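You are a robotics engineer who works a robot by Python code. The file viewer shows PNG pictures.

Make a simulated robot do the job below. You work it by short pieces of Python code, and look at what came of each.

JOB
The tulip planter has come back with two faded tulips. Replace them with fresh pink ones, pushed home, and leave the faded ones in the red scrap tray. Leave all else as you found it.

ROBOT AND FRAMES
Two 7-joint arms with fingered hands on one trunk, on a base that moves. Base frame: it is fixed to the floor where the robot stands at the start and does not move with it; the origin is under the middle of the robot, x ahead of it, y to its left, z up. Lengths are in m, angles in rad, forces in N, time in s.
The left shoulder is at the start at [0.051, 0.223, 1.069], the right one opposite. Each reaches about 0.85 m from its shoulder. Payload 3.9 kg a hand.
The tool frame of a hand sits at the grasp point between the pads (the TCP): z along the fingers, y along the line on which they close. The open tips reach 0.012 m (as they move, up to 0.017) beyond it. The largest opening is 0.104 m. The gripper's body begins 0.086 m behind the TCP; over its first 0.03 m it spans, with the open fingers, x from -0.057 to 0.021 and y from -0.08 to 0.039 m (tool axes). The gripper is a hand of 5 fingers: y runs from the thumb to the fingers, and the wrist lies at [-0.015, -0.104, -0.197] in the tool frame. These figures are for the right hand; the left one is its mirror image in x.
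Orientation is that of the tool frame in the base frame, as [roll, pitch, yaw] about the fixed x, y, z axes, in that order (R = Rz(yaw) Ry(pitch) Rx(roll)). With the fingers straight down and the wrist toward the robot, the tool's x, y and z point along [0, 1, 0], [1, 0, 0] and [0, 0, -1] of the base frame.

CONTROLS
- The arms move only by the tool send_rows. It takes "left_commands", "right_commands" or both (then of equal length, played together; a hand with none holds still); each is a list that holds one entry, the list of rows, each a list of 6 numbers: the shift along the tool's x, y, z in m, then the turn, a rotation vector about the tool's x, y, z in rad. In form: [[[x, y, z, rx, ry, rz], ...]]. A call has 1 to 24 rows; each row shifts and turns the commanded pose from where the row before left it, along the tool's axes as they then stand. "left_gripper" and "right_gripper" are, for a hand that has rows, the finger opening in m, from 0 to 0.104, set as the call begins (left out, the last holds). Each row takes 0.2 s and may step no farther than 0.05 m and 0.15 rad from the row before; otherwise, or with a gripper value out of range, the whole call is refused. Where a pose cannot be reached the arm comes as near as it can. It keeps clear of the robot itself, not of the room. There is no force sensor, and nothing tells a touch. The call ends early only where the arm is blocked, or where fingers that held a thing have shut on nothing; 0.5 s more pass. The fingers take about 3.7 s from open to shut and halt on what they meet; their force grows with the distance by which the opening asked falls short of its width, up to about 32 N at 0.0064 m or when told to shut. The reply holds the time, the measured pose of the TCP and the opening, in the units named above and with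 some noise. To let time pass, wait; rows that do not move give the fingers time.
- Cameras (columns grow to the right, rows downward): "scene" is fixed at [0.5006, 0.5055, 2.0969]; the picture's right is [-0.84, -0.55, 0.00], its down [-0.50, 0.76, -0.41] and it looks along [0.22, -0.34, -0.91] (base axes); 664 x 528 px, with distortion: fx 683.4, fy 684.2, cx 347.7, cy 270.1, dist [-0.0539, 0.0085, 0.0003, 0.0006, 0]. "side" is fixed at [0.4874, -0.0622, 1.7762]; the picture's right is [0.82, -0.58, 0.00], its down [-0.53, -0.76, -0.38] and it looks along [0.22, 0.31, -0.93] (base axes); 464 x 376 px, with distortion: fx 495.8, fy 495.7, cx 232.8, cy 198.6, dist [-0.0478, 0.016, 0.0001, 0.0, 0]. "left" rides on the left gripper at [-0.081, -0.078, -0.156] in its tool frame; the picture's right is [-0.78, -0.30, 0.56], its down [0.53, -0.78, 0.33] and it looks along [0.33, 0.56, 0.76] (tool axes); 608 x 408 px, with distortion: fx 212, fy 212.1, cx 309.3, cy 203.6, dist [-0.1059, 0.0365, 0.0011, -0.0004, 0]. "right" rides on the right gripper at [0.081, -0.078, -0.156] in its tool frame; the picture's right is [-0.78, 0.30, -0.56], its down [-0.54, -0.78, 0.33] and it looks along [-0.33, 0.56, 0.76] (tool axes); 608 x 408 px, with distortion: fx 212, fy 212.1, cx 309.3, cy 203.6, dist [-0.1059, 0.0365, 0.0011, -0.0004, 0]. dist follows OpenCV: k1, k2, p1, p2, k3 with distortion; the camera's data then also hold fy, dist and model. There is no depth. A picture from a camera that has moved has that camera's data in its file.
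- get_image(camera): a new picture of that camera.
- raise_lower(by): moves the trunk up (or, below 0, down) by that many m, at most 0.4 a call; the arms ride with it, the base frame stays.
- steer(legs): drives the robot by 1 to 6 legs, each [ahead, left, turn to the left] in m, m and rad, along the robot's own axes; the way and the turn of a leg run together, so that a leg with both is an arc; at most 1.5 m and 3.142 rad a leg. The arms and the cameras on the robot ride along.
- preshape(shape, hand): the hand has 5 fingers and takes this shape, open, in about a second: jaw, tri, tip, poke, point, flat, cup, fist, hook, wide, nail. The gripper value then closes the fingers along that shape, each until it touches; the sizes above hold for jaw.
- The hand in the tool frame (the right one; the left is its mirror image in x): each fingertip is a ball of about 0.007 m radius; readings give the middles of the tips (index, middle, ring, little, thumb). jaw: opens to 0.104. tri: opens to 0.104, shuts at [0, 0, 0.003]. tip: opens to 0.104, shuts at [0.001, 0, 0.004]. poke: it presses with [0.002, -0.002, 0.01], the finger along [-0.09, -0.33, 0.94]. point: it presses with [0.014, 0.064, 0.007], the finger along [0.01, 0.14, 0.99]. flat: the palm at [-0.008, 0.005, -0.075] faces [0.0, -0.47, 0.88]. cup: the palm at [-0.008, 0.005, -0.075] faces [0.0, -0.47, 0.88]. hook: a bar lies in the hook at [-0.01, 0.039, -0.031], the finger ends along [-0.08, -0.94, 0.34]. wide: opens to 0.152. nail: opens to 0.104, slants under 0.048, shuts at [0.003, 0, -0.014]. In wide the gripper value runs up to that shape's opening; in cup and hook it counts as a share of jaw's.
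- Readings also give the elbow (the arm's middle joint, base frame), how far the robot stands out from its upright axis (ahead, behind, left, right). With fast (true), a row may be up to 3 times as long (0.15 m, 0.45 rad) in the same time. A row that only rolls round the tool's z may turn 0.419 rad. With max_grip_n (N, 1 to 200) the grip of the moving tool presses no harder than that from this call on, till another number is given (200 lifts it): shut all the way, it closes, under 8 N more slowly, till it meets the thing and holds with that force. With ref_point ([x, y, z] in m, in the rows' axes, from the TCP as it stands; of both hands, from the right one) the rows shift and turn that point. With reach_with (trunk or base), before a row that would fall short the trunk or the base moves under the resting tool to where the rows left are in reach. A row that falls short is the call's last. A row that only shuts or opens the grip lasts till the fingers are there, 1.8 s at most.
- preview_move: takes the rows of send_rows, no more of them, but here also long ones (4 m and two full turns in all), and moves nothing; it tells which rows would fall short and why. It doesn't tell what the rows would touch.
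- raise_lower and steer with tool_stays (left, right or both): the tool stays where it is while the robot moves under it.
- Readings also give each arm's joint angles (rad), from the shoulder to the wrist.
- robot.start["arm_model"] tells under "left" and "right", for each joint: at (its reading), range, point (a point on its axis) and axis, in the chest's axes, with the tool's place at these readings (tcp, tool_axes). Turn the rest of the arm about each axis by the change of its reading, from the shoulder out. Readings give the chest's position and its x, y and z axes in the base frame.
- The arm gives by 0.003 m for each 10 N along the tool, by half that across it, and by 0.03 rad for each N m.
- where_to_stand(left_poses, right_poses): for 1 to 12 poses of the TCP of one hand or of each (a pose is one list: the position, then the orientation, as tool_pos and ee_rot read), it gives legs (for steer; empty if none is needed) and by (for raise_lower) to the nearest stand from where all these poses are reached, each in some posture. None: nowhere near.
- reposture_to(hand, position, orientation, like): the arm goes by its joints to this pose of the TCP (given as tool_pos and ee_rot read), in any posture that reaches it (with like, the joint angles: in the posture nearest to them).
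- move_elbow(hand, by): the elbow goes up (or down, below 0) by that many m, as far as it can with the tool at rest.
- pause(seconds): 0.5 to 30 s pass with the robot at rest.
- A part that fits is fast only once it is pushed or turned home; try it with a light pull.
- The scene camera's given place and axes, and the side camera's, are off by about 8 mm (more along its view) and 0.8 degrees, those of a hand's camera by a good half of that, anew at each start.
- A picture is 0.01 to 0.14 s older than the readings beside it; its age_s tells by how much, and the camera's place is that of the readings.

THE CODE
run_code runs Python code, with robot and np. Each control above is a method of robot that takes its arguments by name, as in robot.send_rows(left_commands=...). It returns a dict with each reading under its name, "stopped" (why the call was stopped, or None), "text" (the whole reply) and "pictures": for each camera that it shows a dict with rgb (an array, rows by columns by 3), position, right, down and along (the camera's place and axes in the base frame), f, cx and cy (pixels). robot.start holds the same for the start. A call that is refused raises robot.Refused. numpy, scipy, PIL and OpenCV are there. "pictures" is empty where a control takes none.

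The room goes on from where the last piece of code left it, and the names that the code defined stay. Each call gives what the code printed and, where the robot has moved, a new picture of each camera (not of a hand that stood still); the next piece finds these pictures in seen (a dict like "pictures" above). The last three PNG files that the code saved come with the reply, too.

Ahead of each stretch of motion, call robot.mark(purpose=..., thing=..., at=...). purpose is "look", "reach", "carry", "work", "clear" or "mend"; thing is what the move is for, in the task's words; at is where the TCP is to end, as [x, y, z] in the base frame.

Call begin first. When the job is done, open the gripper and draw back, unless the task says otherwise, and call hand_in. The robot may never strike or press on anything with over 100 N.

Request:
begin()

```text
The code runs in /workdir/runs/start0.
t: 0.0
left_tool_pos: [0.489, 0.2546, 1.142]
left_ee_rot: [-3.139, 0.0, 1.572]
left_grip_width: 0.1035
left_shape: jaw
left_fingertips: [[-0.0064, 0.0577, 0.0036], [0.0115, 0.0589, 0.0042], [0.0276, 0.0604, -0.0003], [0.0429, 0.0572, -0.0185], [0.0001, -0.0588, 0.0017]]
left_joint angles: [1.843, 0.791, -0.784, 1.765, 1.265, -2.012, 0.761]
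left_elbow: [0.2906, 0.4472, 1.115]
right_tool_pos: [0.5683, -0.1589, 1.0861]
right_ee_rot: [-3.14, 0.0, 1.571]
right_grip_width: 0.1036
right_shape: jaw
right_fingertips: [[0.0063, 0.0587, 0.0025], [-0.0112, 0.0584, 0.0043], [-0.0281, 0.0597, 0.0006], [-0.0427, 0.0562, -0.0197], [0.0007, -0.0588, 0.0021]]
right_joint angles: [1.847, 0.583, -1.049, 1.606, -1.997, 1.785, -2.279]
right_elbow: [0.3311, -0.3908, 1.1134]
trunk travel left (down, up): [-0.191, 0.2]
robot x, y, heading: [-0.0005, -0.0039, -0.003]
stands out: [0.645, 0.418, 0.527, 0.468]
chest position: [0.0131, 0.0008, 1.0732]
chest axes: [[0.9893, -0.0001, -0.1458], [0.0, 1.0, -0.0004], [0.1458, 0.0004, 0.9893]]
at 0 s; pictures: scene, right, left, side
```

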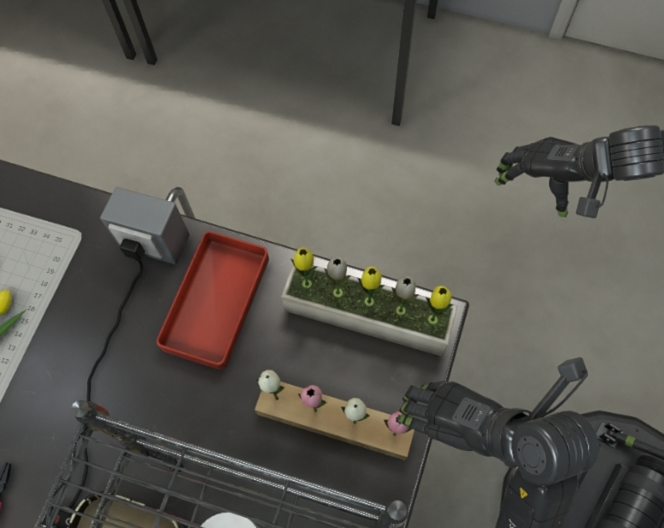

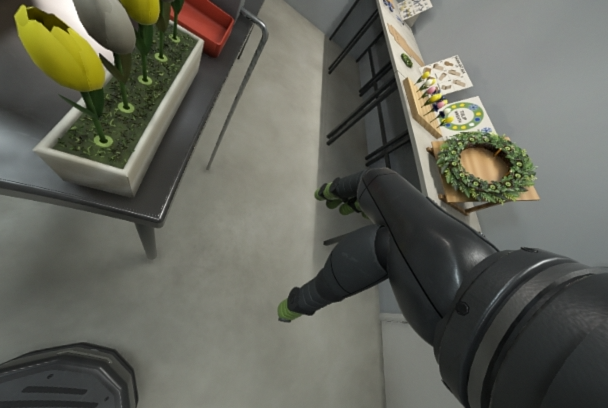

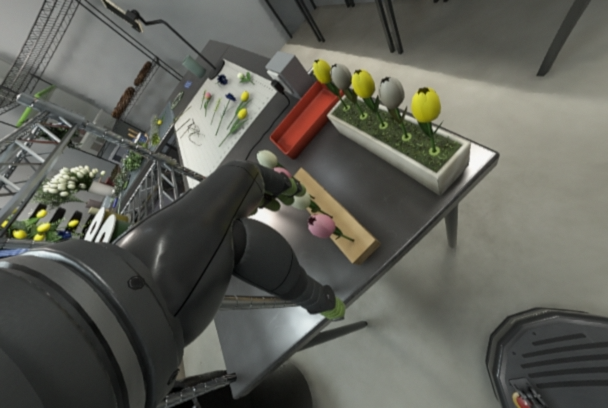

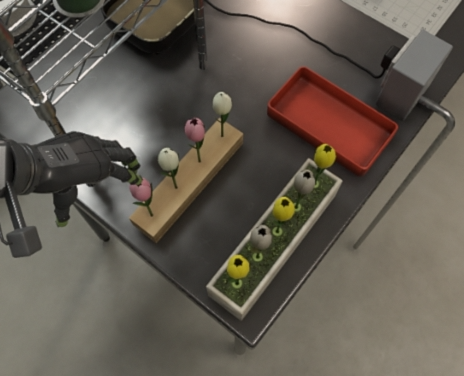

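```python
import cv2, json
from PIL import Image
st=robot.start
print(st.keys())
for k,p in st['pictures'].items():
    print(k,{a:(b if a!='rgb' else b.shape) for a,b in p.items()})
print(json.dumps(st['arm_model'],default=str))
def crop(p,box,s,name):
    x0,y0,x1,y1=box
    im=cv2.resize(p['rgb'][y0:y1,x0:x1],None,fx=s,fy=s,interpolation=cv2.INTER_CUBIC)
    Image.fromarray(im).save(name)
P0=st['pictures']
crop(P0['scene'],(240,220,480,470),5,'a.png')
crop(P0['side'],(110,70,360,340),5,'b.png')
crop(P0['right'],(0,0,280,240),4,'c.png')
```

```text
dict_keys(['stopped', 'text', 't', 'left_tool_pos', 'left_ee_rot', 'left_grip_width', 'left_shape', 'left_fingertips', 'left_joint angles', 'left_elbow', 'right_tool_pos', 'right_ee_rot', 'right_grip_width', 'right_shape', 'right_fingertips', 'right_joint angles', 'right_elbow', 'trunk travel left (down, up)', 'robot x, y, heading', 'stands out', 'chest position', 'chest axes', 'pictures', 'arm_model'])
scene {'position': array([0.5006, 0.5055, 2.0969]), 'right': array([-0.836 , -0.5487,  0.    ]), 'down': array([-0.5009,  0.7632, -0.4083]), 'along': array([ 0.224 , -0.3413, -0.9129]), 'f': 683.4, 'cx': 347.7, 'cy': 270.1, 'fy': 684.2, 'dist': array([-0.0539,  0.0085,  0.0003,  0.0006,  0.    ]), 'model': 'radial', 'age_s': 0.104, 'rgb': (528, 664, 3)}
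right {'position': array([ 0.4899, -0.0783,  1.2419]), 'right': array([ 0.2965, -0.7756,  0.5572]), 'down': array([-0.7774, -0.5349, -0.3309]), 'along': array([ 0.5547, -0.3351, -0.7616]), 'f': 212.0, 'cx': 309.3, 'cy': 203.6, 'fy': 212.1, 'dist': array([-0.1059,  0.0365,  0.0011, -0.0004,  0.    ]), 'model': 'radial', 'age_s': 0.044, 'rgb': (408, 608, 3)}
left {'position': array([0.4133, 0.1744, 1.2983]), 'right': array([-0.2963, -0.7765, -0.5561]), 'down': array([-0.777 ,  0.5346, -0.3324]), 'along': array([ 0.5554,  0.3336, -0.7618]), 'f': 212.0, 'cx': 309.3, 'cy': 203.6, 'fy': 212.1, 'dist': array([-0.1059,  0.0365,  0.0011, -0.0004,  0.    ]), 'model': 'radial', 'age_s': 0.049, 'rgb': (408, 608, 3)}
side {'position': array([ 0.4874, -0.0622,  1.7762]), 'right': array([ 0.8171, -0.5765,  0.    ]), 'down': array([-0.534 , -0.7568, -0.3769]), 'along': array([ 0.2173,  0.308 , -0.9263]), 'f': 495.8, 'cx': 232.8, 'cy': 198.6, 'fy': 495.7, 'dist': array([-0.0478,  0.016 ,  0.0001,  0.    ,  0.    ]), 'model': 'radial', 'age_s': 0.07, 'rgb': (376, 464, 3)}
{"left": {"at": [1.84359, 0.79046, -0.7833, 1.764, 1.26571, -2.01219, 0.76131], "range": [[-1.15192, 2.96706], [-0.40143, 2.56563], [-2.56563, 2.56563], [0.03491, 2.51327], [-2.86234, 2.86234], [-2.00713, 2.00713], [-3.00197, 3.00197]], "point": [[0.0376, 0.1531, 0.0004], [0.0375, 0.2226, 0.0005], [0.1041, 0.2924, 0.0193], [0.2652, 0.4454, 0.0795], [0.2946, 0.3971, 0.1605], [0.3264, 0.2688, 0.318], [0.3656, 0.2688, 0.2794]], "axis": [[0.0001, -1.0, -0.0004], [-0.2715, -0.0004, 0.9624], [-0.6771, -0.7106, -0.1913], [0.6762, -0.4983, -0.5426], [-0.1548, 0.624, -0.7659], [-0.4838, -0.7238, -0.4919], [-0.7126, -0.0004, 0.7015]], "slides": [false, false, false, false, false, false, false], "tcp": [0.4587, 0.2539, 0.1383], "tool_axes":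 [[-0.0002, 1.0, 0.0004], [0.9891, 0.0002, 0.1469], [0.1469, 0.0004, -0.9891]]}, "right": {"at": [1.84586, 0.58329, -1.04824, 1.6057, -1.99753, 1.7853, -2.27905], "range": [[-1.15192, 2.96706], [-0.40143, 2.56563], [-2.56563, 2.56563], [0.03491, 2.51327], [-2.86234, 2.86234], [-2.00713, 2.00713], [-3.00197, 3.00197]], "point": [[0.0376, -0.154, 0.0003], [0.0376, -0.2235, 0.0003], [0.1165, -0.2776, 0.0227], [0.307, -0.3895, 0.0873], [0.3518, -0.3282, 0.1506], [0.4122, -0.1757, 0.2745], [0.4514, -0.1757, 0.2359]], "axis": [[0.0001, -1.0, -0.0004], [0.2738, 0.0004, -0.9618], [0.8028, -0.5509, 0.2282], [-0.5016, -0.4169, 0.758], [0.2942, 0.7418, 0.6026], [-0.533, 0.6507, -0.5409], [0.7125, 0.0004, -0.7016]], "slides": [false, false, false, false, false, false, false], "tcp": [0.5445, -0.1606, 0.0947], "tool_axes": [[-0.0001, 1.0, 0.0005], [0.9892, 0.0001, 0.1468], [0.1468, 0.0005, -0.9892]]}}
at 0 s; pictures: a.png, b.png, c.png
```

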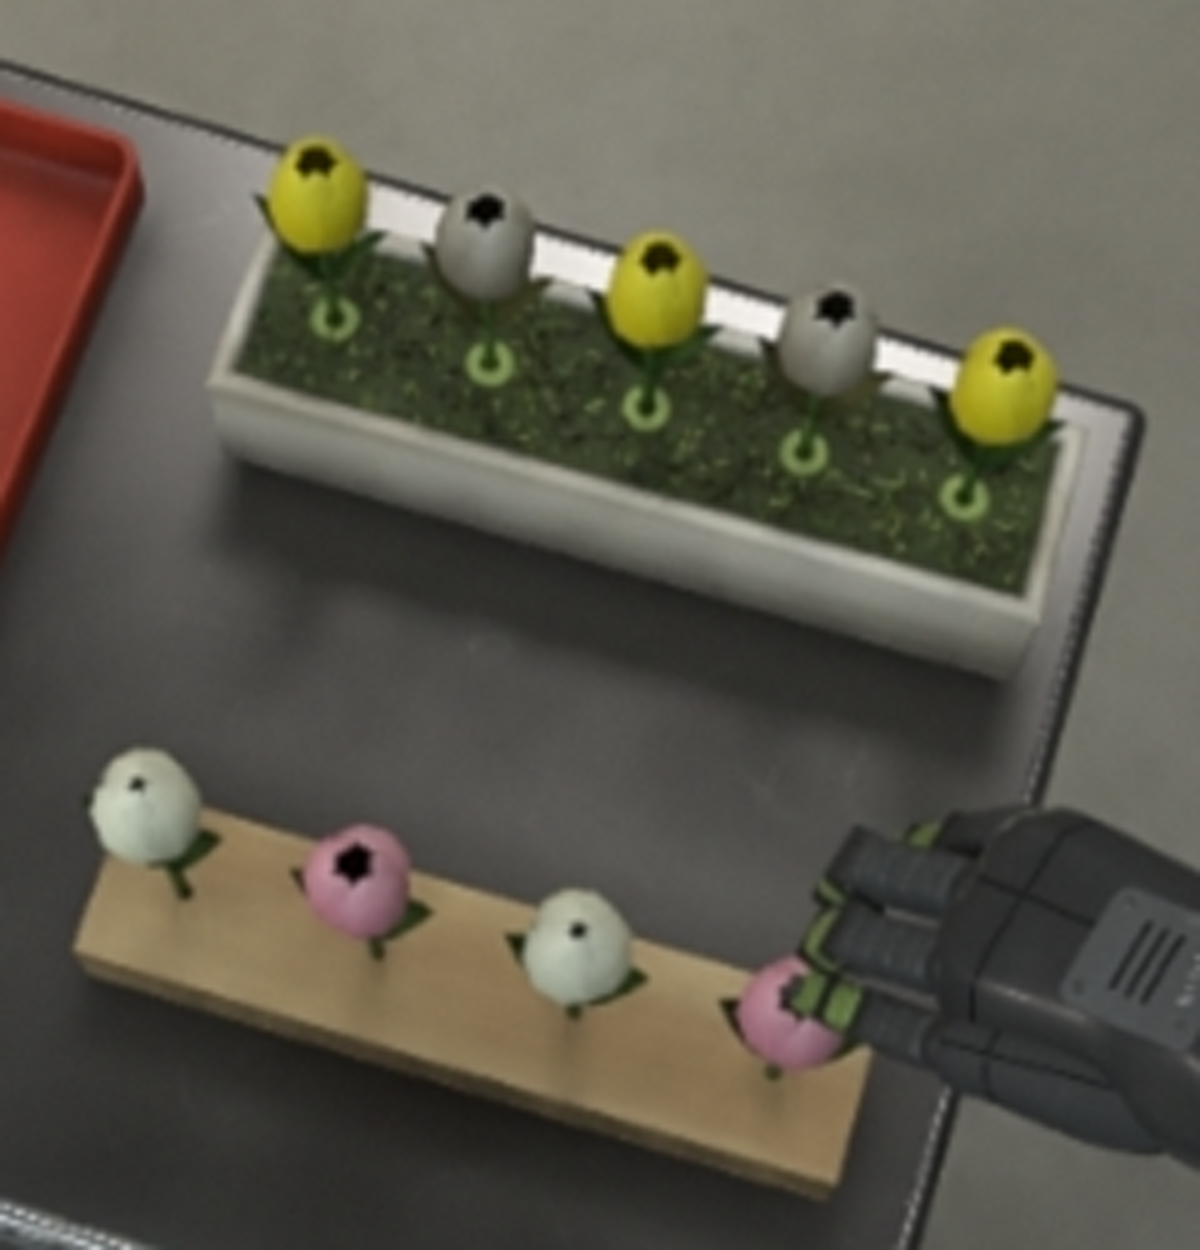

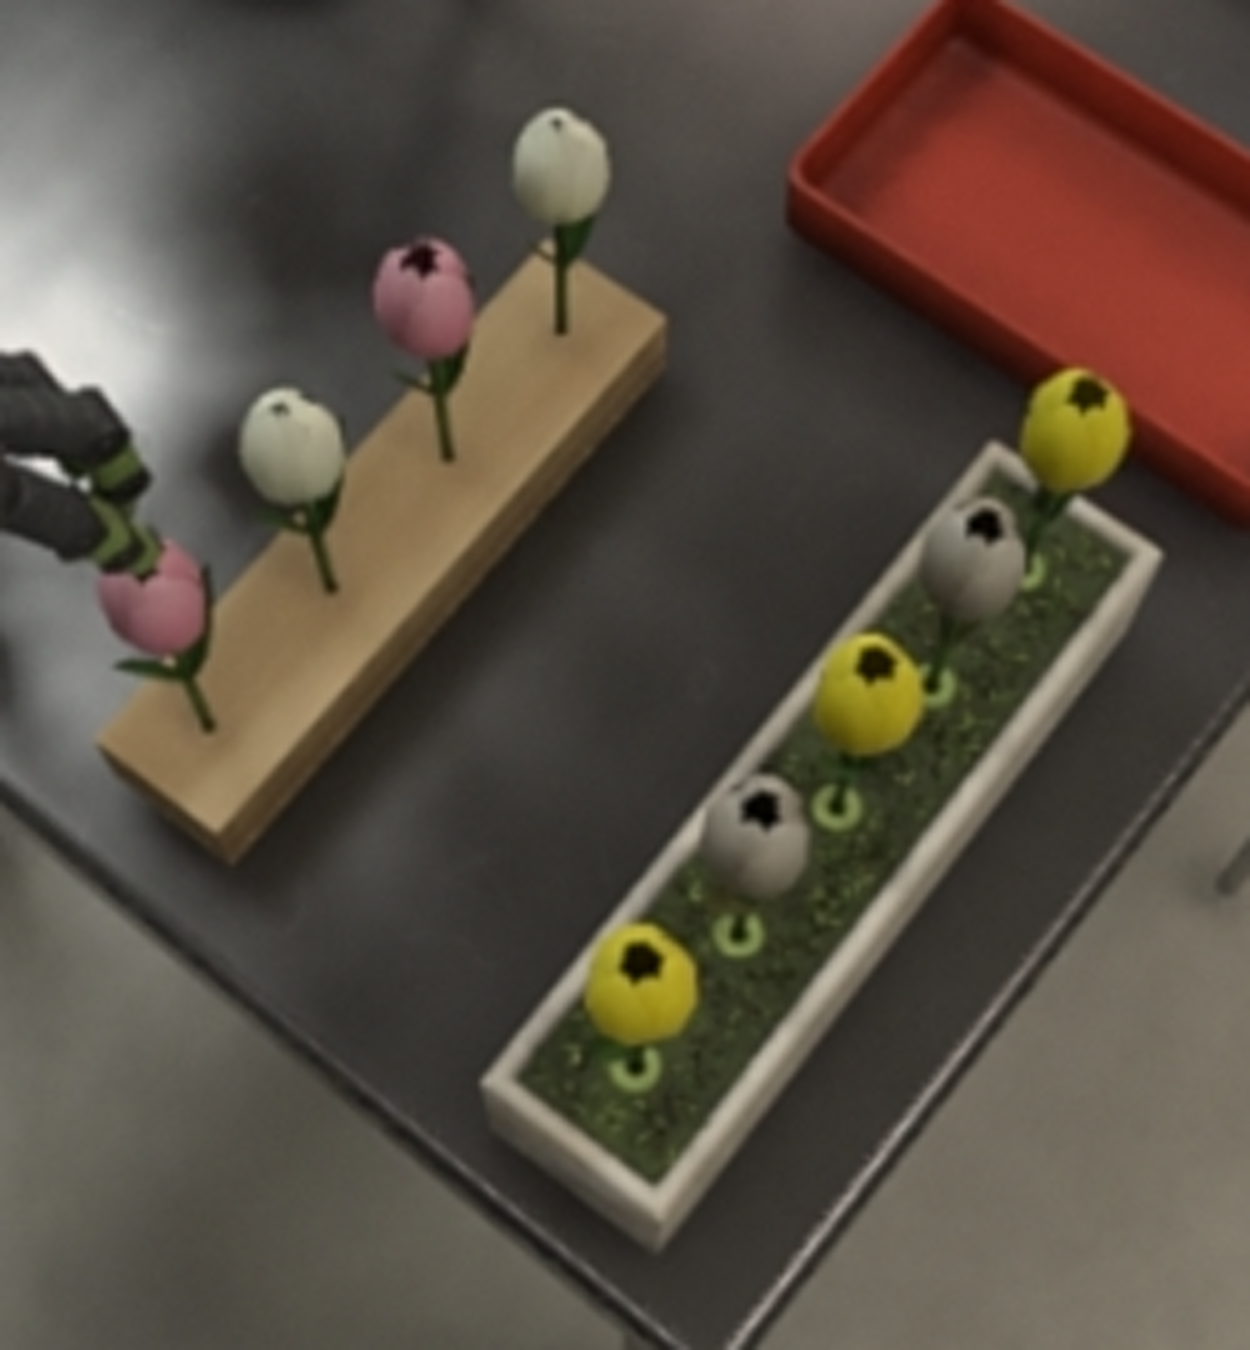

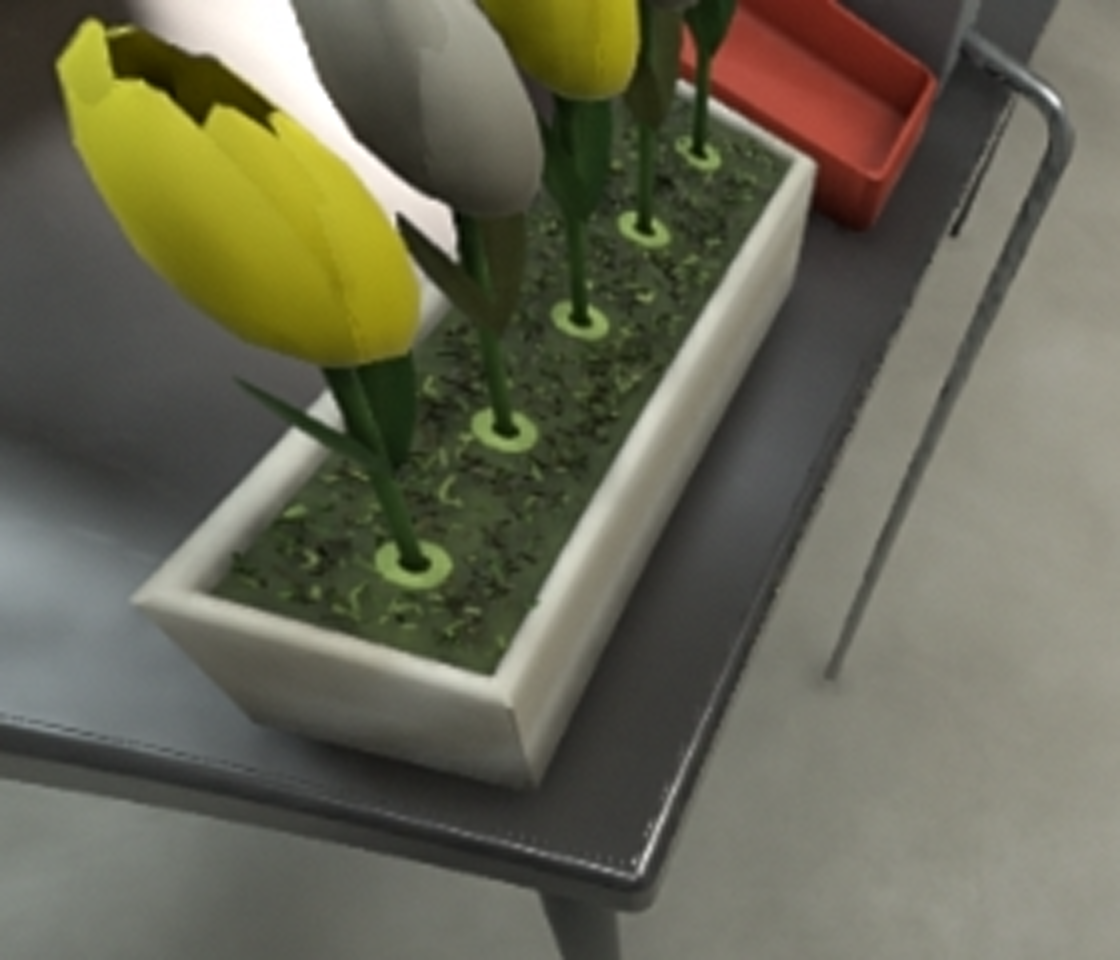

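```python
def avg(cam,n=6):
    ps=[robot.get_image(camera=cam)['pictures'][cam] for _ in range(n)]
    p=dict(ps[0]); p['rgb']=np.mean([q['rgb'].astype(float) for q in ps],0).round().astype(np.uint8)
    for k in ['position','right','down','along']:
        p[k]=np.mean([q[k] for q in ps],0)
    p['spread']=np.std([q['position'] for q in ps],0)
    return p
A0={c:avg(c) for c in ['scene','side','left','right']}
for c in A0: print(c,A0[c]['position'],A0[c]['spread'],A0[c]['along'])
r=robot.get_image(camera='left'); print(r['text'])
crop(A0['left'],(240,40,500,280),5,'a.png')
crop(A0['scene'],(0,0,664,528),2,'b.png')
crop(A0['side'],(0,0,464,376),3,'c.png')
```

```text
scene [0.5006 0.5055 2.0969] [0. 0. 0.] [ 0.224  -0.3413 -0.9129]
side [ 0.4874 -0.0622  1.7762] [0. 0. 0.] [ 0.2173  0.308  -0.9263]
left [0.4133 0.1744 1.2983] [0. 0. 0.] [ 0.5554  0.3336 -0.7618]
right [ 0.4899 -0.0783  1.2419] [0. 0. 0.] [ 0.5547 -0.3351 -0.7616]
taken
at 0 s; pictures: a.png, b.png, c.png
```

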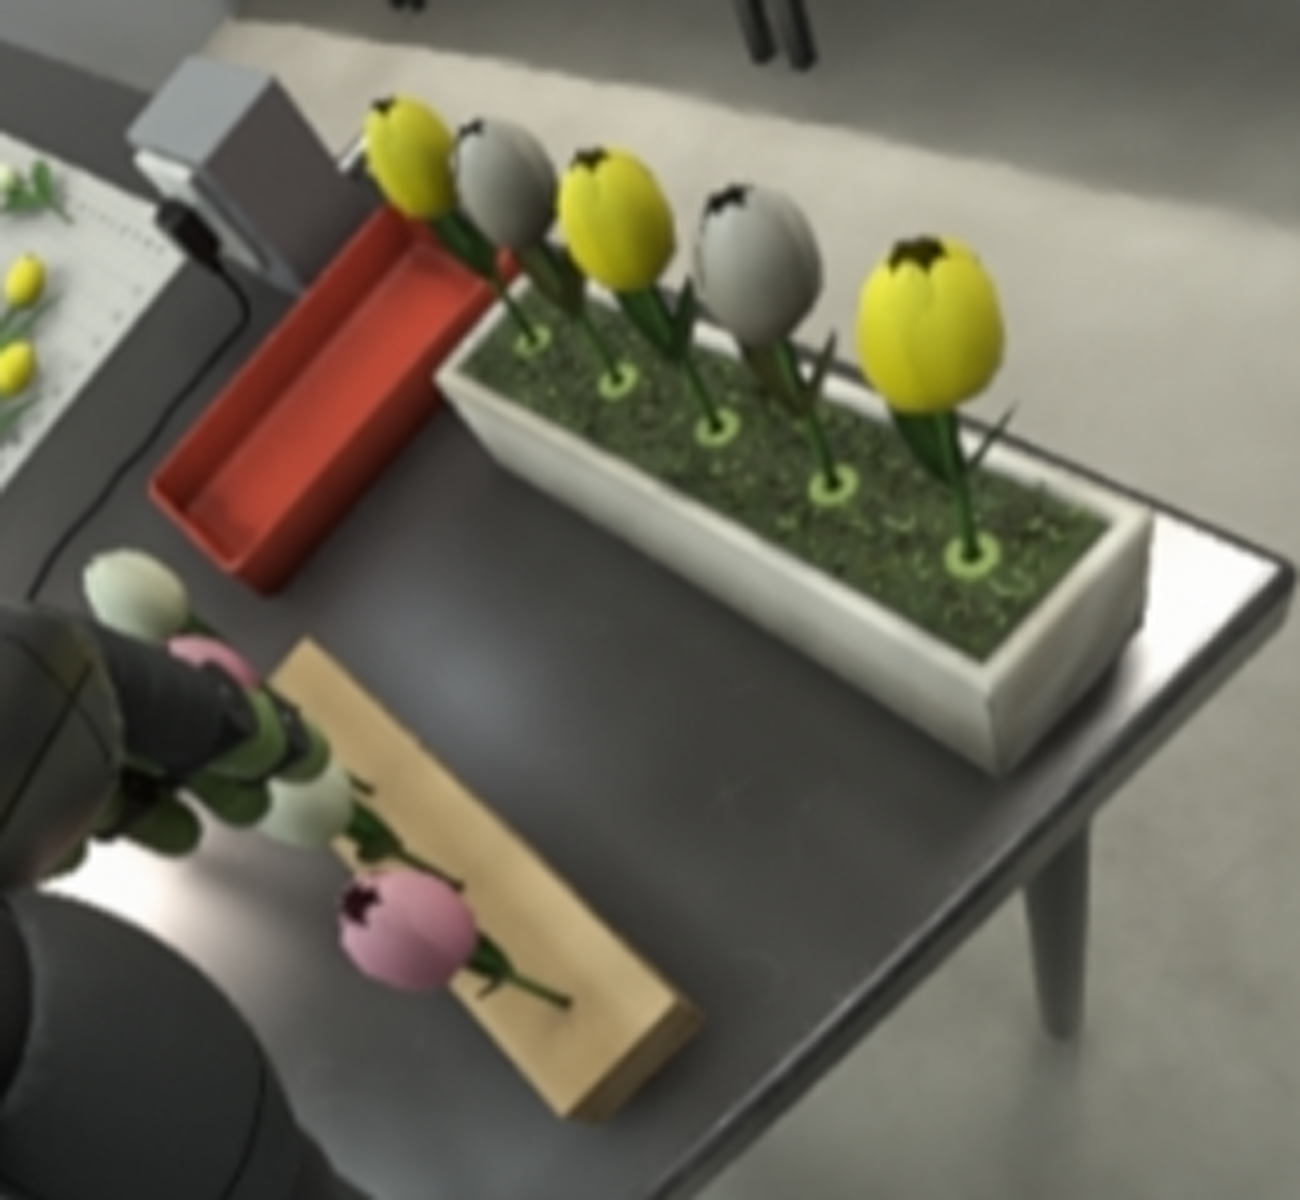

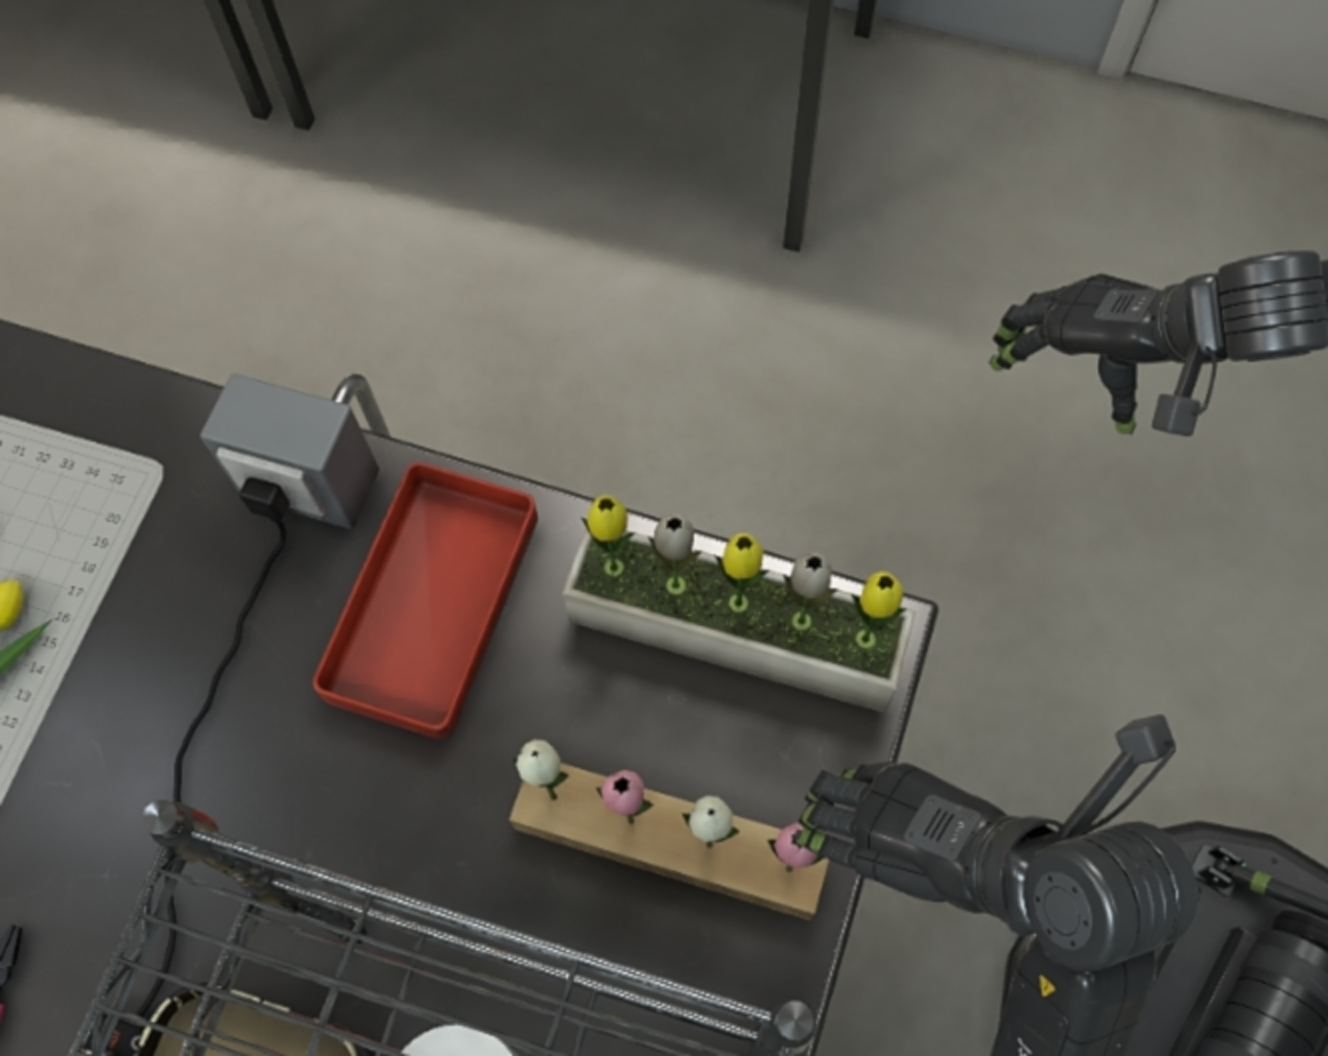

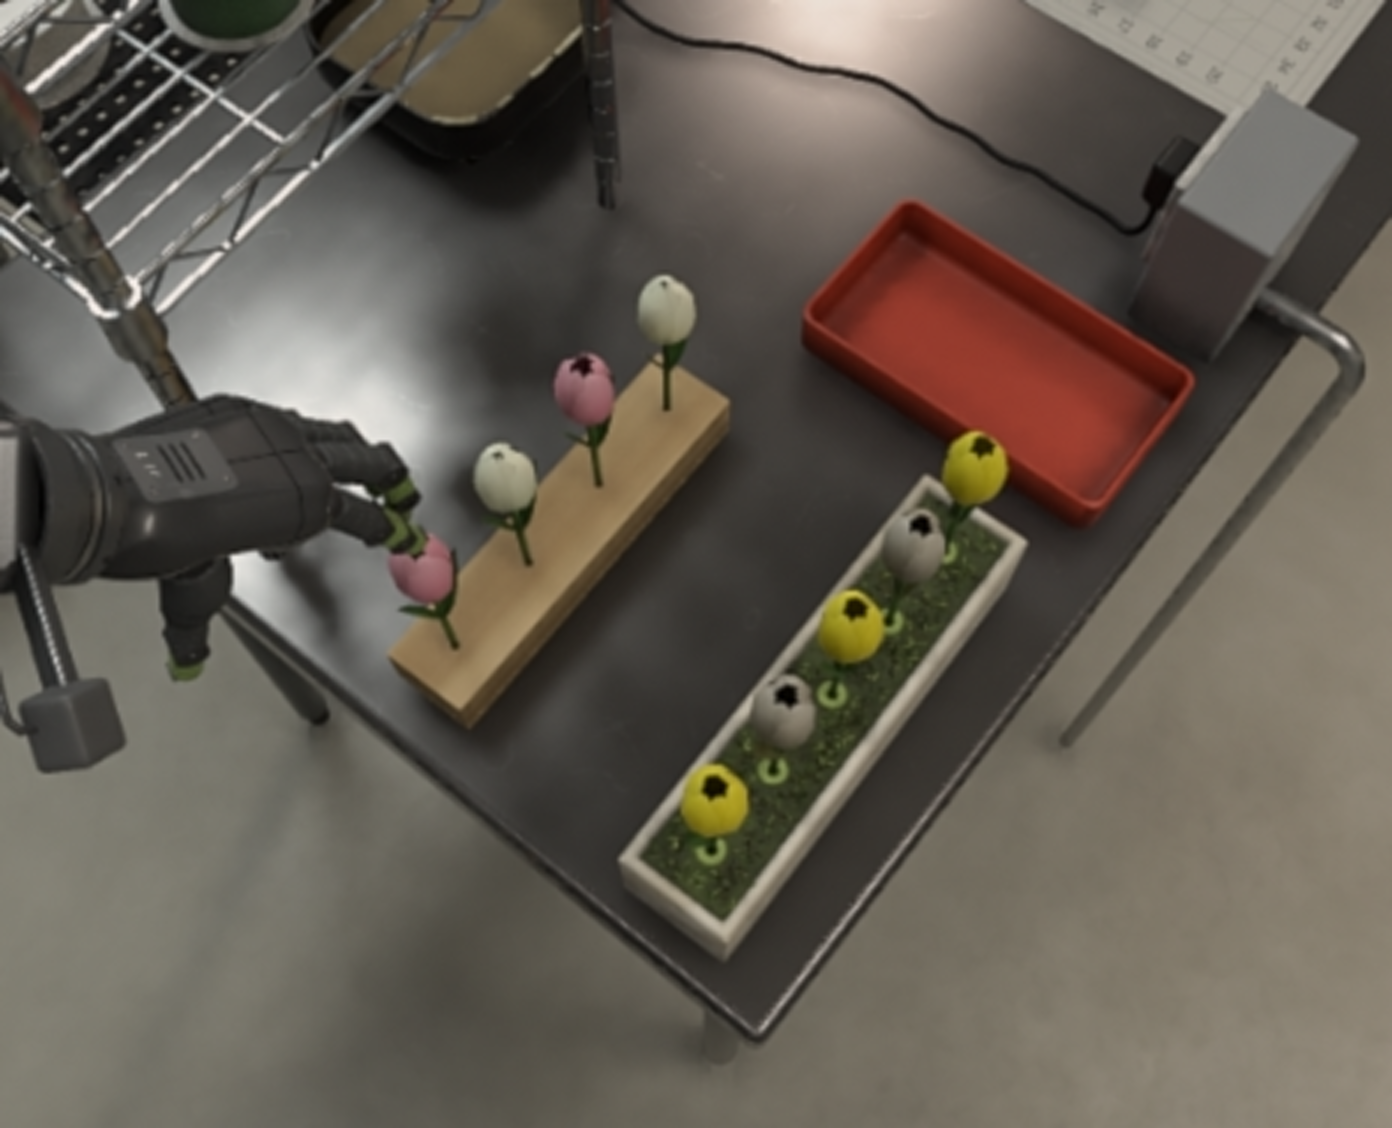

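```python
from scipy.spatial.transform import Rotation as Rot
from scipy.optimize import least_squares
np.set_printoptions(precision=4,suppress=True,linewidth=160)
def camR(p):
    M=np.array([p['right'],p['down'],p['along']]).T
    U,_,Vt=np.linalg.svd(M); return U@Vt
def Kd(p): return np.array([[p['f'],0,p['cx']],[0,p['fy'],p['cy']],[0,0,1]]),np.array(p['dist'],float)
def campose(p,d=None):
    R=camR(p); c=np.array(p['position'],float)
    if d is not None:
        c=c+R@d[:3]; R=R@Rot.from_rotvec(d[3:6]).as_matrix()
    return c,R
def proj(p,X,d=None):
    c,R=campose(p,d); Y=(np.atleast_2d(X)-c)@R
    x=Y[:,0]/Y[:,2]; y=Y[:,1]/Y[:,2]; k1,k2,p1,p2,k3=p['dist']; r2=x*x+y*y
    g=1+k1*r2+k2*r2*r2+k3*r2**3
    xd=x*g+2*p1*x*y+p2*(r2+2*x*x); yd=y*g+p1*(r2+2*y*y)+2*p2*x*y
    o=np.stack([p['f']*xd+p['cx'],p['fy']*yd+p['cy']],1)
    return o[0] if np.ndim(X)==1 else o
def ray(p,uv,d=None):
    K,D=Kd(p); c,R=campose(p,d)
    n=cv2.undistortPointsIter(np.array([[uv]],float),K,D,None,None,(3,100,1e-9))[0,0]
    v=R@np.array([n[0],n[1],1]); return c,v/np.linalg.norm(v)
def onz(p,uv,z,d=None):
    c,v=ray(p,uv,d); return c+v*(z-c[2])/v[2]
def un(x0,y0,s,D): return {k:np.array([x0+(v[0]+.5)/s-.5,y0+(v[1]+.5)/s-.5]) for k,v in D.items()}
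obs={}
obs['scene']=un(240,220,5,dict(S1=(964,497),S2=(803,452),S3=(646,408),S4=(489,363),S5=(334,318),H1=(1003,387),H2=(828,341),H3=(657,291),H4=(485,243),H5=(317,196),T1=(1014,355),T2=(836,306),T3=(660,258),T4=(486,209),T5=(316,161),K1=(773,1074),K2=(573,1013),K3=(378,953),K4=(185,893),KH1=(791,1012),KH2=(577,947),KH3=(357,882),KH4=(146,806),KT3=(353,862),Pnl=(1038,610),Pnr=(1088,425),Pfl=(208,382),Bnl=(832,1183),Bfl=(75,950)))
obs['side']=un(110,70,5,dict(S1=(635,1069),S2=(738,935),S3=(837,807),S4=(932,686),S5=(1022,570),H1=(641,984),H2=(755,836),H3=(868,694),H4=(972,559),H5=(1076,429),T1=(641,961),T2=(761,808),T3=(876,663),T4=(984,523),T5=(1088,394),K1=(210,729),K2=(331,590),K3=(448,460),K4=(561,333),KH1=(153,597),KH2=(292,447),KH3=(424,298),KH4=(561,167),KT3=(420,259),Pnl=(481,1083),Pnr=(660,1215),Pfl=(996,440),Pfr=(1162,551),Bnl=(98,744),Bnr=(219,835),Bfr=(667,317),Bnrb=(232,864),Pnrb=(657,1251)))
obs['right']=un(0,0,4,dict(S1=(413,565),S2=(504,431),S3=(580,321),S4=(643,229),S5=(697,153),Pnl=(133,599),Pnr=(508,703),Pfr=(814,160),Pnrb=(533,789),TC=(645,880)))
obs['left']=un(240,40,5,dict(S1=(972,556),S2=(832,485),S3=(716,427),S4=(617,381),S5=(532,341),H1=(930,324),H2=(758,264),H3=(617,220),H4=(505,183),H5=(412,157),Pnl=(988,685),Pnr=(1152,511),Pfl=(436,375),K1=(567,1003),K2=(461,886),Bnl=(563,1117),Bnr=(677,993),Bfr=(306,637),Bnrb=(703,1018),TC=(1290,568)))
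obs['scene'].update(un(0,0,2,dict(TC=(936,604),Rfr=(414,464),Rnr=(537,499),Rnl=(444,735),Rfl=(313,689),Xnl=(318,473),Xnr=(350,404),Xfr=(234,375),Xfl=(201,437))))
obs['side'].update(un(0,0,3,dict(TC=(760,1037),Rfr=(1196,378),Rnr=(1090,516),Rnl=(802,314),Rfl=(908,198),Xnl=(1176,203),Xnr=(1271,256),Xfr=(1357,141),Xfl=(1270,88))))
cams=['scene','side','left','right']
def tri(L):
    A=np.zeros((3,3));b=np.zeros(3)
    for c,v in L:
        M=np.eye(3)-np.outer(v,v);A+=M;b+=M@c
    return np.linalg.solve(A,b)
names=sorted({k for c in cams for k in obs[c] if sum(k in obs[x] for x in cams)>=2})
X0={k:tri([ray(A0[c],obs[c][k]) for c in cams if k in obs[c]]) for k in names}
sig={'scene':[.005,.005,.008,.008,.008,.008],'side':[.005,.005,.008,.008,.008,.008],'left':[.003,.003,.004,.005,.005,.005],'right':[.003,.003,.004,.005,.005,.005]}
def res(x):
    r=[]
    for i,c in enumerate(cams):
        d=x[6*i:6*i+6]; r+=list(d/sig[c])
        for j,k in enumerate(names):
            if k in obs[c]: r+=list((proj(A0[c],x[24+3*j:27+3*j],d)-obs[c][k])/(0.3 if k[0]=='S' else 0.7))
    return np.array(r)
s=least_squares(res,np.r_[np.zeros(24),np.concatenate([X0[k] for k in names])],loss='soft_l1')
DC={c:s.x[6*i:6*i+6] for i,c in enumerate(cams)}
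X={k:s.x[24+3*j:27+3*j] for j,k in enumerate(names)}
print(DC)
for k in names: print(k,X[k],X0[k],[ (c,np.round(proj(A0[c],X[k],DC[c])-obs[c][k],1).tolist()) for c in cams if k in obs[c]])
```

```text
{'scene': array([-0.001 , -0.0071,  0.0033, -0.0075, -0.0019, -0.0082]), 'side': array([ 0.0002,  0.0013, -0.0087,  0.0029,  0.0117,  0.0011]), 'left': array([ 0.0012,  0.0023,  0.0016,  0.0025,  0.0089, -0.0014]), 'right': array([-0.0003, -0.0016, -0.0018,  0.0019, -0.0011, -0.0005])}
Bfr [0.7972 0.3207 0.9192] [0.7768 0.3147 0.9448] [('side', [0.1, 0.1]), ('left', [-0.2, 0.0])]
Bnl [0.5189 0.2987 0.9148] [0.5155 0.2989 0.9267] [('scene', [0.0, 0.1]), ('side', [-0.1, -0.3]), ('left', [0.3, -0.1])]
Bnr [0.536  0.2382 0.925 ] [0.5274 0.234  0.9556] [('side', [0.0, 0.0]), ('left', [-0.0, -0.0])]
Bnrb [0.5366 0.241  0.8817] [0.5278 0.2367 0.9154] [('side', [0.0, -0.1]), ('left', [0.1, 0.0])]
H1 [0.6051 0.0772 1.0636] [0.5993 0.0812 1.0742] [('scene', [0.0, -0.6]), ('side', [-0.2, 0.1]), ('left', [-0.2, 0.2])]
H2 [0.6608 0.0944 1.063 ] [0.6539 0.098  1.0732] [('scene', [0.3, -0.7]), ('side', [0.0, 0.2]), ('left', [-0.6, 0.4])]
H3 [0.7172 0.1115 1.0625] [0.7093 0.1145 1.0727] [('scene', [-0.1, -0.3]), ('side', [-0.2, 0.2]), ('left', [-0.1, 0.1])]
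H4 [0.7733 0.1288 1.0628] [0.7644 0.1314 1.0728] [('scene', [0.1, -0.1]), ('side', [0.1, 0.0]), ('left', [-0.2, 0.2])]
H5 [0.8301 0.146  1.0623] [0.8203 0.1483 1.0722] [('scene', [-0.3, -0.1]), ('side', [-0.3, 0.1]), ('left', [0.1, -0.2])]
K1 [0.5558 0.2787 0.9166] [0.5516 0.279  0.9296] [('scene', [-0.2, -0.3]), ('side', [-0.1, -0.1]), ('left', [0.2, 0.3])]
K2 [0.6237 0.2994 0.9171] [0.6181 0.2991 0.9307] [('scene', [0.0, -0.2]), ('side', [0.2, -0.1]), ('left', [-0.1, 0.5])]
K3 [0.6912 0.3199 0.9162] [0.6842 0.3199 0.9256] [('scene', [0.1, 0.1]), ('side', [0.1, -0.0])]
K4 [0.7591 0.3403 0.9173] [0.7513 0.3399 0.9267] [('scene', [0.0, 0.0]), ('side', [0.0, -0.0])]
KH1 [0.5556 0.2818 1.0343] [0.5509 0.2827 1.0399] [('scene', [0.1, 0.1]), ('side', [0.1, -0.1])]
KH2 [0.6224 0.3018 1.0346] [0.6169 0.3023 1.0403] [('scene', [-0.1, -0.1]), ('side', [-0.1, 0.1])]
KH3 [0.6908 0.3234 1.0359] [0.6846 0.3235 1.0418] [('scene', [-0.0, -0.0]), ('side', [-0.0, 0.0])]
KH4 [0.7607 0.3405 1.0346] [0.7536 0.3403 1.0406] [('scene', [-0.0, -0.0]), ('side', [-0.0, 0.0])]
KT3 [0.6909 0.3232 1.0618] [0.6848 0.3234 1.0669] [('scene', [-0.0, -0.0]), ('side', [-0.0, 0.0])]
Pfl [0.854  0.191  0.9538] [0.8433 0.1928 0.9668] [('scene', [-0.2, 0.1]), ('side', [-0.2, 0.5]), ('left', [-0.2, -0.3])]
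Pfr [0.8772 0.1206 0.9522] [0.8668 0.1202 0.9554] [('side', [0.0, 0.0]), ('right', [-0.0, -0.0])]
Pnl [0.5606 0.1007 0.9578] [0.5583 0.1017 0.9606] [('scene', [0.5, 0.8]), ('side', [0.9, 0.0]), ('left', [0.1, 0.1]), ('right', [0.0, -0.2])]
Pnr [0.5823 0.0307 0.9565] [0.5794 0.0321 0.9607] [('scene', [-0.2, 0.2]), ('side', [-0.0, 0.5]), ('left', [-0.0, -0.2]), ('right', [-0.0, -0.1])]
Pnrb [0.5822 0.0302 0.8864] [0.5798 0.0341 0.8758] [('side', [-0.4, -0.0]), ('right', [0.2, -0.1])]
Rfl [0.9981 0.3824 0.9173] [0.9867 0.381  0.9273] [('scene', [-0.1, -0.1]), ('side', [-0.2, 0.1])]
Rfr [1.0626 0.1537 0.9213] [1.0473 0.1553 0.9357] [('scene', [-0.3, -0.5]), ('side', [-0.6, 0.2])]
Rnl [0.8745 0.3494 0.9173] [0.8664 0.3483 0.9253] [('scene', [-0.5, -0.7]), ('side', [-1.7, 0.4])]
Rnr [0.9403 0.1176 0.9172] [0.9263 0.1202 0.934 ] [('scene', [0.4, 0.7]), ('side', [0.8, -0.3])]
S1 [0.6053 0.0767 0.9531] [0.6024 0.0777 0.9564] [('scene', [0.1, -0.0]), ('side', [-0.0, -0.2]), ('left', [-0.1, -0.1]), ('right', [0.0, 0.1])]
S2 [0.6618 0.0939 0.9524] [0.6582 0.0948 0.9565] [('scene', [0.1, 0.0]), ('side', [0.1, -0.0]), ('left', [0.1, 0.1]), ('right', [0.0, -0.1])]
S3 [0.718  0.1109 0.9523] [0.7136 0.1116 0.9567] [('scene', [-0.1, -0.1]), ('side', [0.1, 0.2]), ('left', [0.0, 0.1]), ('right', [-0.1, -0.1])]
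S4 [0.7742 0.128  0.9521] [0.7692 0.1286 0.9565] [('scene', [-0.0, 0.1]), ('side', [-0.0, -0.1]), ('left', [0.0, -0.2]), ('right', [-0.0, 0.1])]
S5 [0.8304 0.145  0.9517] [0.8247 0.1453 0.9564] [('scene', [0.1, 0.4]), ('side', [0.1, -0.2]), ('left', [0.2, -0.2]), ('right', [0.0, 0.0])]
T1 [0.6049 0.0775 1.0899] [0.5988 0.0805 1.0995] [('scene', [-0.1, -0.1]), ('side', [-0.1, 0.0])]
T2 [0.6609 0.0946 1.0899] [0.6539 0.0973 1.0996] [('scene', [-0.1, -0.1]), ('side', [-0.1, 0.0])]
T3 [0.717  0.1116 1.0893] [0.7091 0.1139 1.0989] [('scene', [-0.1, -0.1]), ('side', [-0.1, 0.1])]
T4 [0.7727 0.1289 1.0905] [0.764  0.1308 1.0998] [('scene', [-0.0, -0.0]), ('side', [-0.0, 0.0])]
T5 [0.8285 0.1453 1.0898] [0.8189 0.1469 1.0989] [('scene', [-0.0, -0.0]), ('side', [-0.0, 0.0])]
TC [ 0.5741 -0.0177  0.8793] [ 0.5709 -0.0154  0.8855] [('scene', [-0.3, -0.1]), ('side', [-0.3, 0.1]), ('left', [-0.1, -0.3]), ('right', [-0.0, 0.2])]
Xfl [1.1981 0.2664 1.0109] [1.1828 0.2661 1.0203] [('scene', [-0.1, -0.3]), ('side', [-0.3, 0.1])]
Xfr [1.2154 0.2014 1.0113] [1.1986 0.2021 1.0222] [('scene', [0.0, 0.0]), ('side', [0.0, -0.0])]
Xnl [1.0865 0.2346 1.0064] [1.0724 0.2349 1.0169] [('scene', [0.2, 0.4]), ('side', [0.4, -0.2])]
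Xnr [1.1028 0.1671 1.0145] [1.0871 0.1684 1.0267] [('scene', [0.3, 0.7]), ('side', [0.7, -0.2])]
at 0 s; pictures: none, as the robot has not moved
```

```python
ang=np.arctan2(*(X['S5']-X['S1'])[[1,0]]); print('row',np.degrees(ang))
U=np.array([np.cos(ang),np.sin(ang),0]);V=np.array([-np.sin(ang),np.cos(ang),0]);Z=np.array([0,0,1.]);O=X['TC']*[1,1,0]
def uv(p): return np.array([(p-O)@U,(p-O)@V,p[2]])
def W(u,v,z): return O+u*U+v*V+z*Z
for k in ['S2','S4','K1','K3','Rnl','Rnr','Rfl','Rfr','Xnl','Xnr','Pfr','Pfl']: print(k,uv(X[k]))
for n,px in dict(leg1=(396,124),leg2=(152,63),leg3=(130,58),leg4=(431,18),door=(556,38),wall=(660,60)).items():
    p=onz(A0['scene'],px,0,DC['scene']); print(n,p,uv(p))
for n,px in dict(tleg=(151,257),cond=(208,170),l1=(328,138),l2=(325,243),l3=(330,70),wall=(380,315),wall2=(383,400)).items():
    p=onz(A0['right'],px,0,DC['right']); print(n,p,uv(p))
for n,px in dict(e1=(428,198),e2=(400,90),e3=(485,238)).items():
    for z in (0.75,0.9):
        p=onz(A0['right'],px,z,DC['right']); print(n,p,uv(p))
for z in (0.15,0.25,0.3):
    print(z,[onz(A0['right'],px,z,DC['right']) for px in [(0,364),(82,342),(115,351),(135,380)]])
    print(z,[onz(A0['left'],px,z,DC['left']) for px in [(607,328),(540,307),(505,318),(486,350)]])
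p=onz(A0['side'],(202,68),0.882,DC['side']);print('rack far post',p,uv(p))
for z in (1.3,1.4,1.5,1.6): print(uv(onz(A0['scene'],(82,409),z,DC['scene'])),uv(onz(A0['scene'],(396,510),z,DC['scene'])))
crop(A0['right'],(0,0,608,408),2,'a.png');crop(A0['left'],(0,0,608,408),2,'b.png')
```

```text
row 16.89500033174697
S2 [0.1164 0.0813 0.9524]
S4 [0.2338 0.0813 0.9521]
K1 [0.0686 0.2889 0.9166]
K3 [0.2102 0.289  0.9162]
Rnl [0.3941 0.264  0.9173]
Rnr [0.3898 0.0231 0.9172]
Rfl [0.522  0.2596 0.9173]
Rfr [0.5172 0.022  0.9213]
Xnl [0.5637 0.0925 1.0064]
Xnr [0.5596 0.0231 1.0145]
Pfr [0.3302 0.0442 0.9522]
Pfl [0.3285 0.1183 0.9538]
leg1 [ 1.193  -0.8572  0.    ] [ 0.3483 -0.9832  0.    ]
leg2 [ 2.1388 -0.5747  0.    ] [ 1.3353 -0.9876  0.    ]
leg3 [ 2.2284 -0.546   0.    ] [ 1.4294 -0.9863  0.    ]
leg4 [ 1.3509 -1.3758  0.    ] [ 0.3486 -1.5253  0.    ]
door [ 0.8844 -1.568   0.    ] [-0.1536 -1.5735  0.    ]
wall [ 0.4923 -1.7036  0.    ] [-0.5682 -1.5894  0.    ]
tleg [0.6009 0.0556 0.    ] [0.047  0.0623 0.    ]
cond [1.1707 0.0939 0.    ] [ 0.6033 -0.0665  0.    ]
l1 [ 2.1788 -0.5568  0.    ] [ 1.3788 -0.9821  0.    ]
l2 [ 1.1791 -0.8571  0.    ] [ 0.335 -0.979  0.   ]
l3 [ 3.294  -0.2299  0.    ] [ 2.5409 -0.9935  0.    ]
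wall [ 0.8817 -1.5596  0.    ] [-0.1538 -1.5648  0.    ]
wall2 [ 0.3417 -1.7059  0.    ] [-0.7129 -1.5477  0.    ]
e1 [ 1.3498 -0.9566  0.75  ] [ 0.4694 -1.1238  0.75  ]
e1 [ 1.0886 -0.6892  0.9   ] [ 0.2972 -0.792   0.9   ]
e2 [ 2.2011 -0.6541  0.75  ] [ 1.3719 -1.0818  0.75  ]
e2 [ 1.6813 -0.4787  0.9   ] [ 0.9254 -0.7628  0.9   ]
e3 [ 1.5261 -1.7563  0.75  ] [ 0.4057 -1.9402  0.75  ]
e3 [ 1.2113 -1.2459  0.9   ] [ 0.2528 -1.3604  0.9   ]
0.15 [array([0.2074, 0.1633, 0.15  ]), array([0.2697, 0.0474, 0.15  ]), array([ 0.2662, -0.0536,  0.15  ]), array([ 0.2061, -0.165 ,  0.15  ])]
0.15 [array([ 0.1831, -0.1414,  0.15  ]), array([ 0.2633, -0.0502,  0.15  ]), array([0.2624, 0.0664, 0.15  ]), array([0.1887, 0.19  , 0.15  ])]
0.25 [array([0.2332, 0.1414, 0.25  ]), array([0.2899, 0.0361, 0.25  ]), array([ 0.2866, -0.0557,  0.25  ]), array([ 0.2321, -0.1569,  0.25  ])]
0.25 [array([ 0.2031, -0.1137,  0.25  ]), array([ 0.2763, -0.0306,  0.25  ]), array([0.2755, 0.0759, 0.25  ]), array([0.2082, 0.1887, 0.25  ])]
0.3 [array([0.2461, 0.1304, 0.3   ]), array([0.3   , 0.0304, 0.3   ]), array([ 0.2969, -0.0567,  0.3   ]), array([ 0.245 , -0.1529,  0.3   ])]
0.3 [array([ 0.2131, -0.0999,  0.3   ]), array([ 0.2827, -0.0207,  0.3   ]), array([0.282 , 0.0806, 0.3   ]), array([0.218 , 0.1881, 0.3   ])]
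rack far post [0.8334 0.5233 0.882 ] [0.4054 0.4423 0.882 ]
[0.4332 0.4423 1.3   ] [0.0496 0.4424 1.3   ]
[0.3895 0.4514 1.4   ] [0.054  0.4515 1.4   ]
[0.3458 0.4605 1.5   ] [0.0585 0.4606 1.5   ]
[0.3021 0.4695 1.6   ] [0.0629 0.4697 1.6   ]
at 0 s; pictures: a.png, b.png
```

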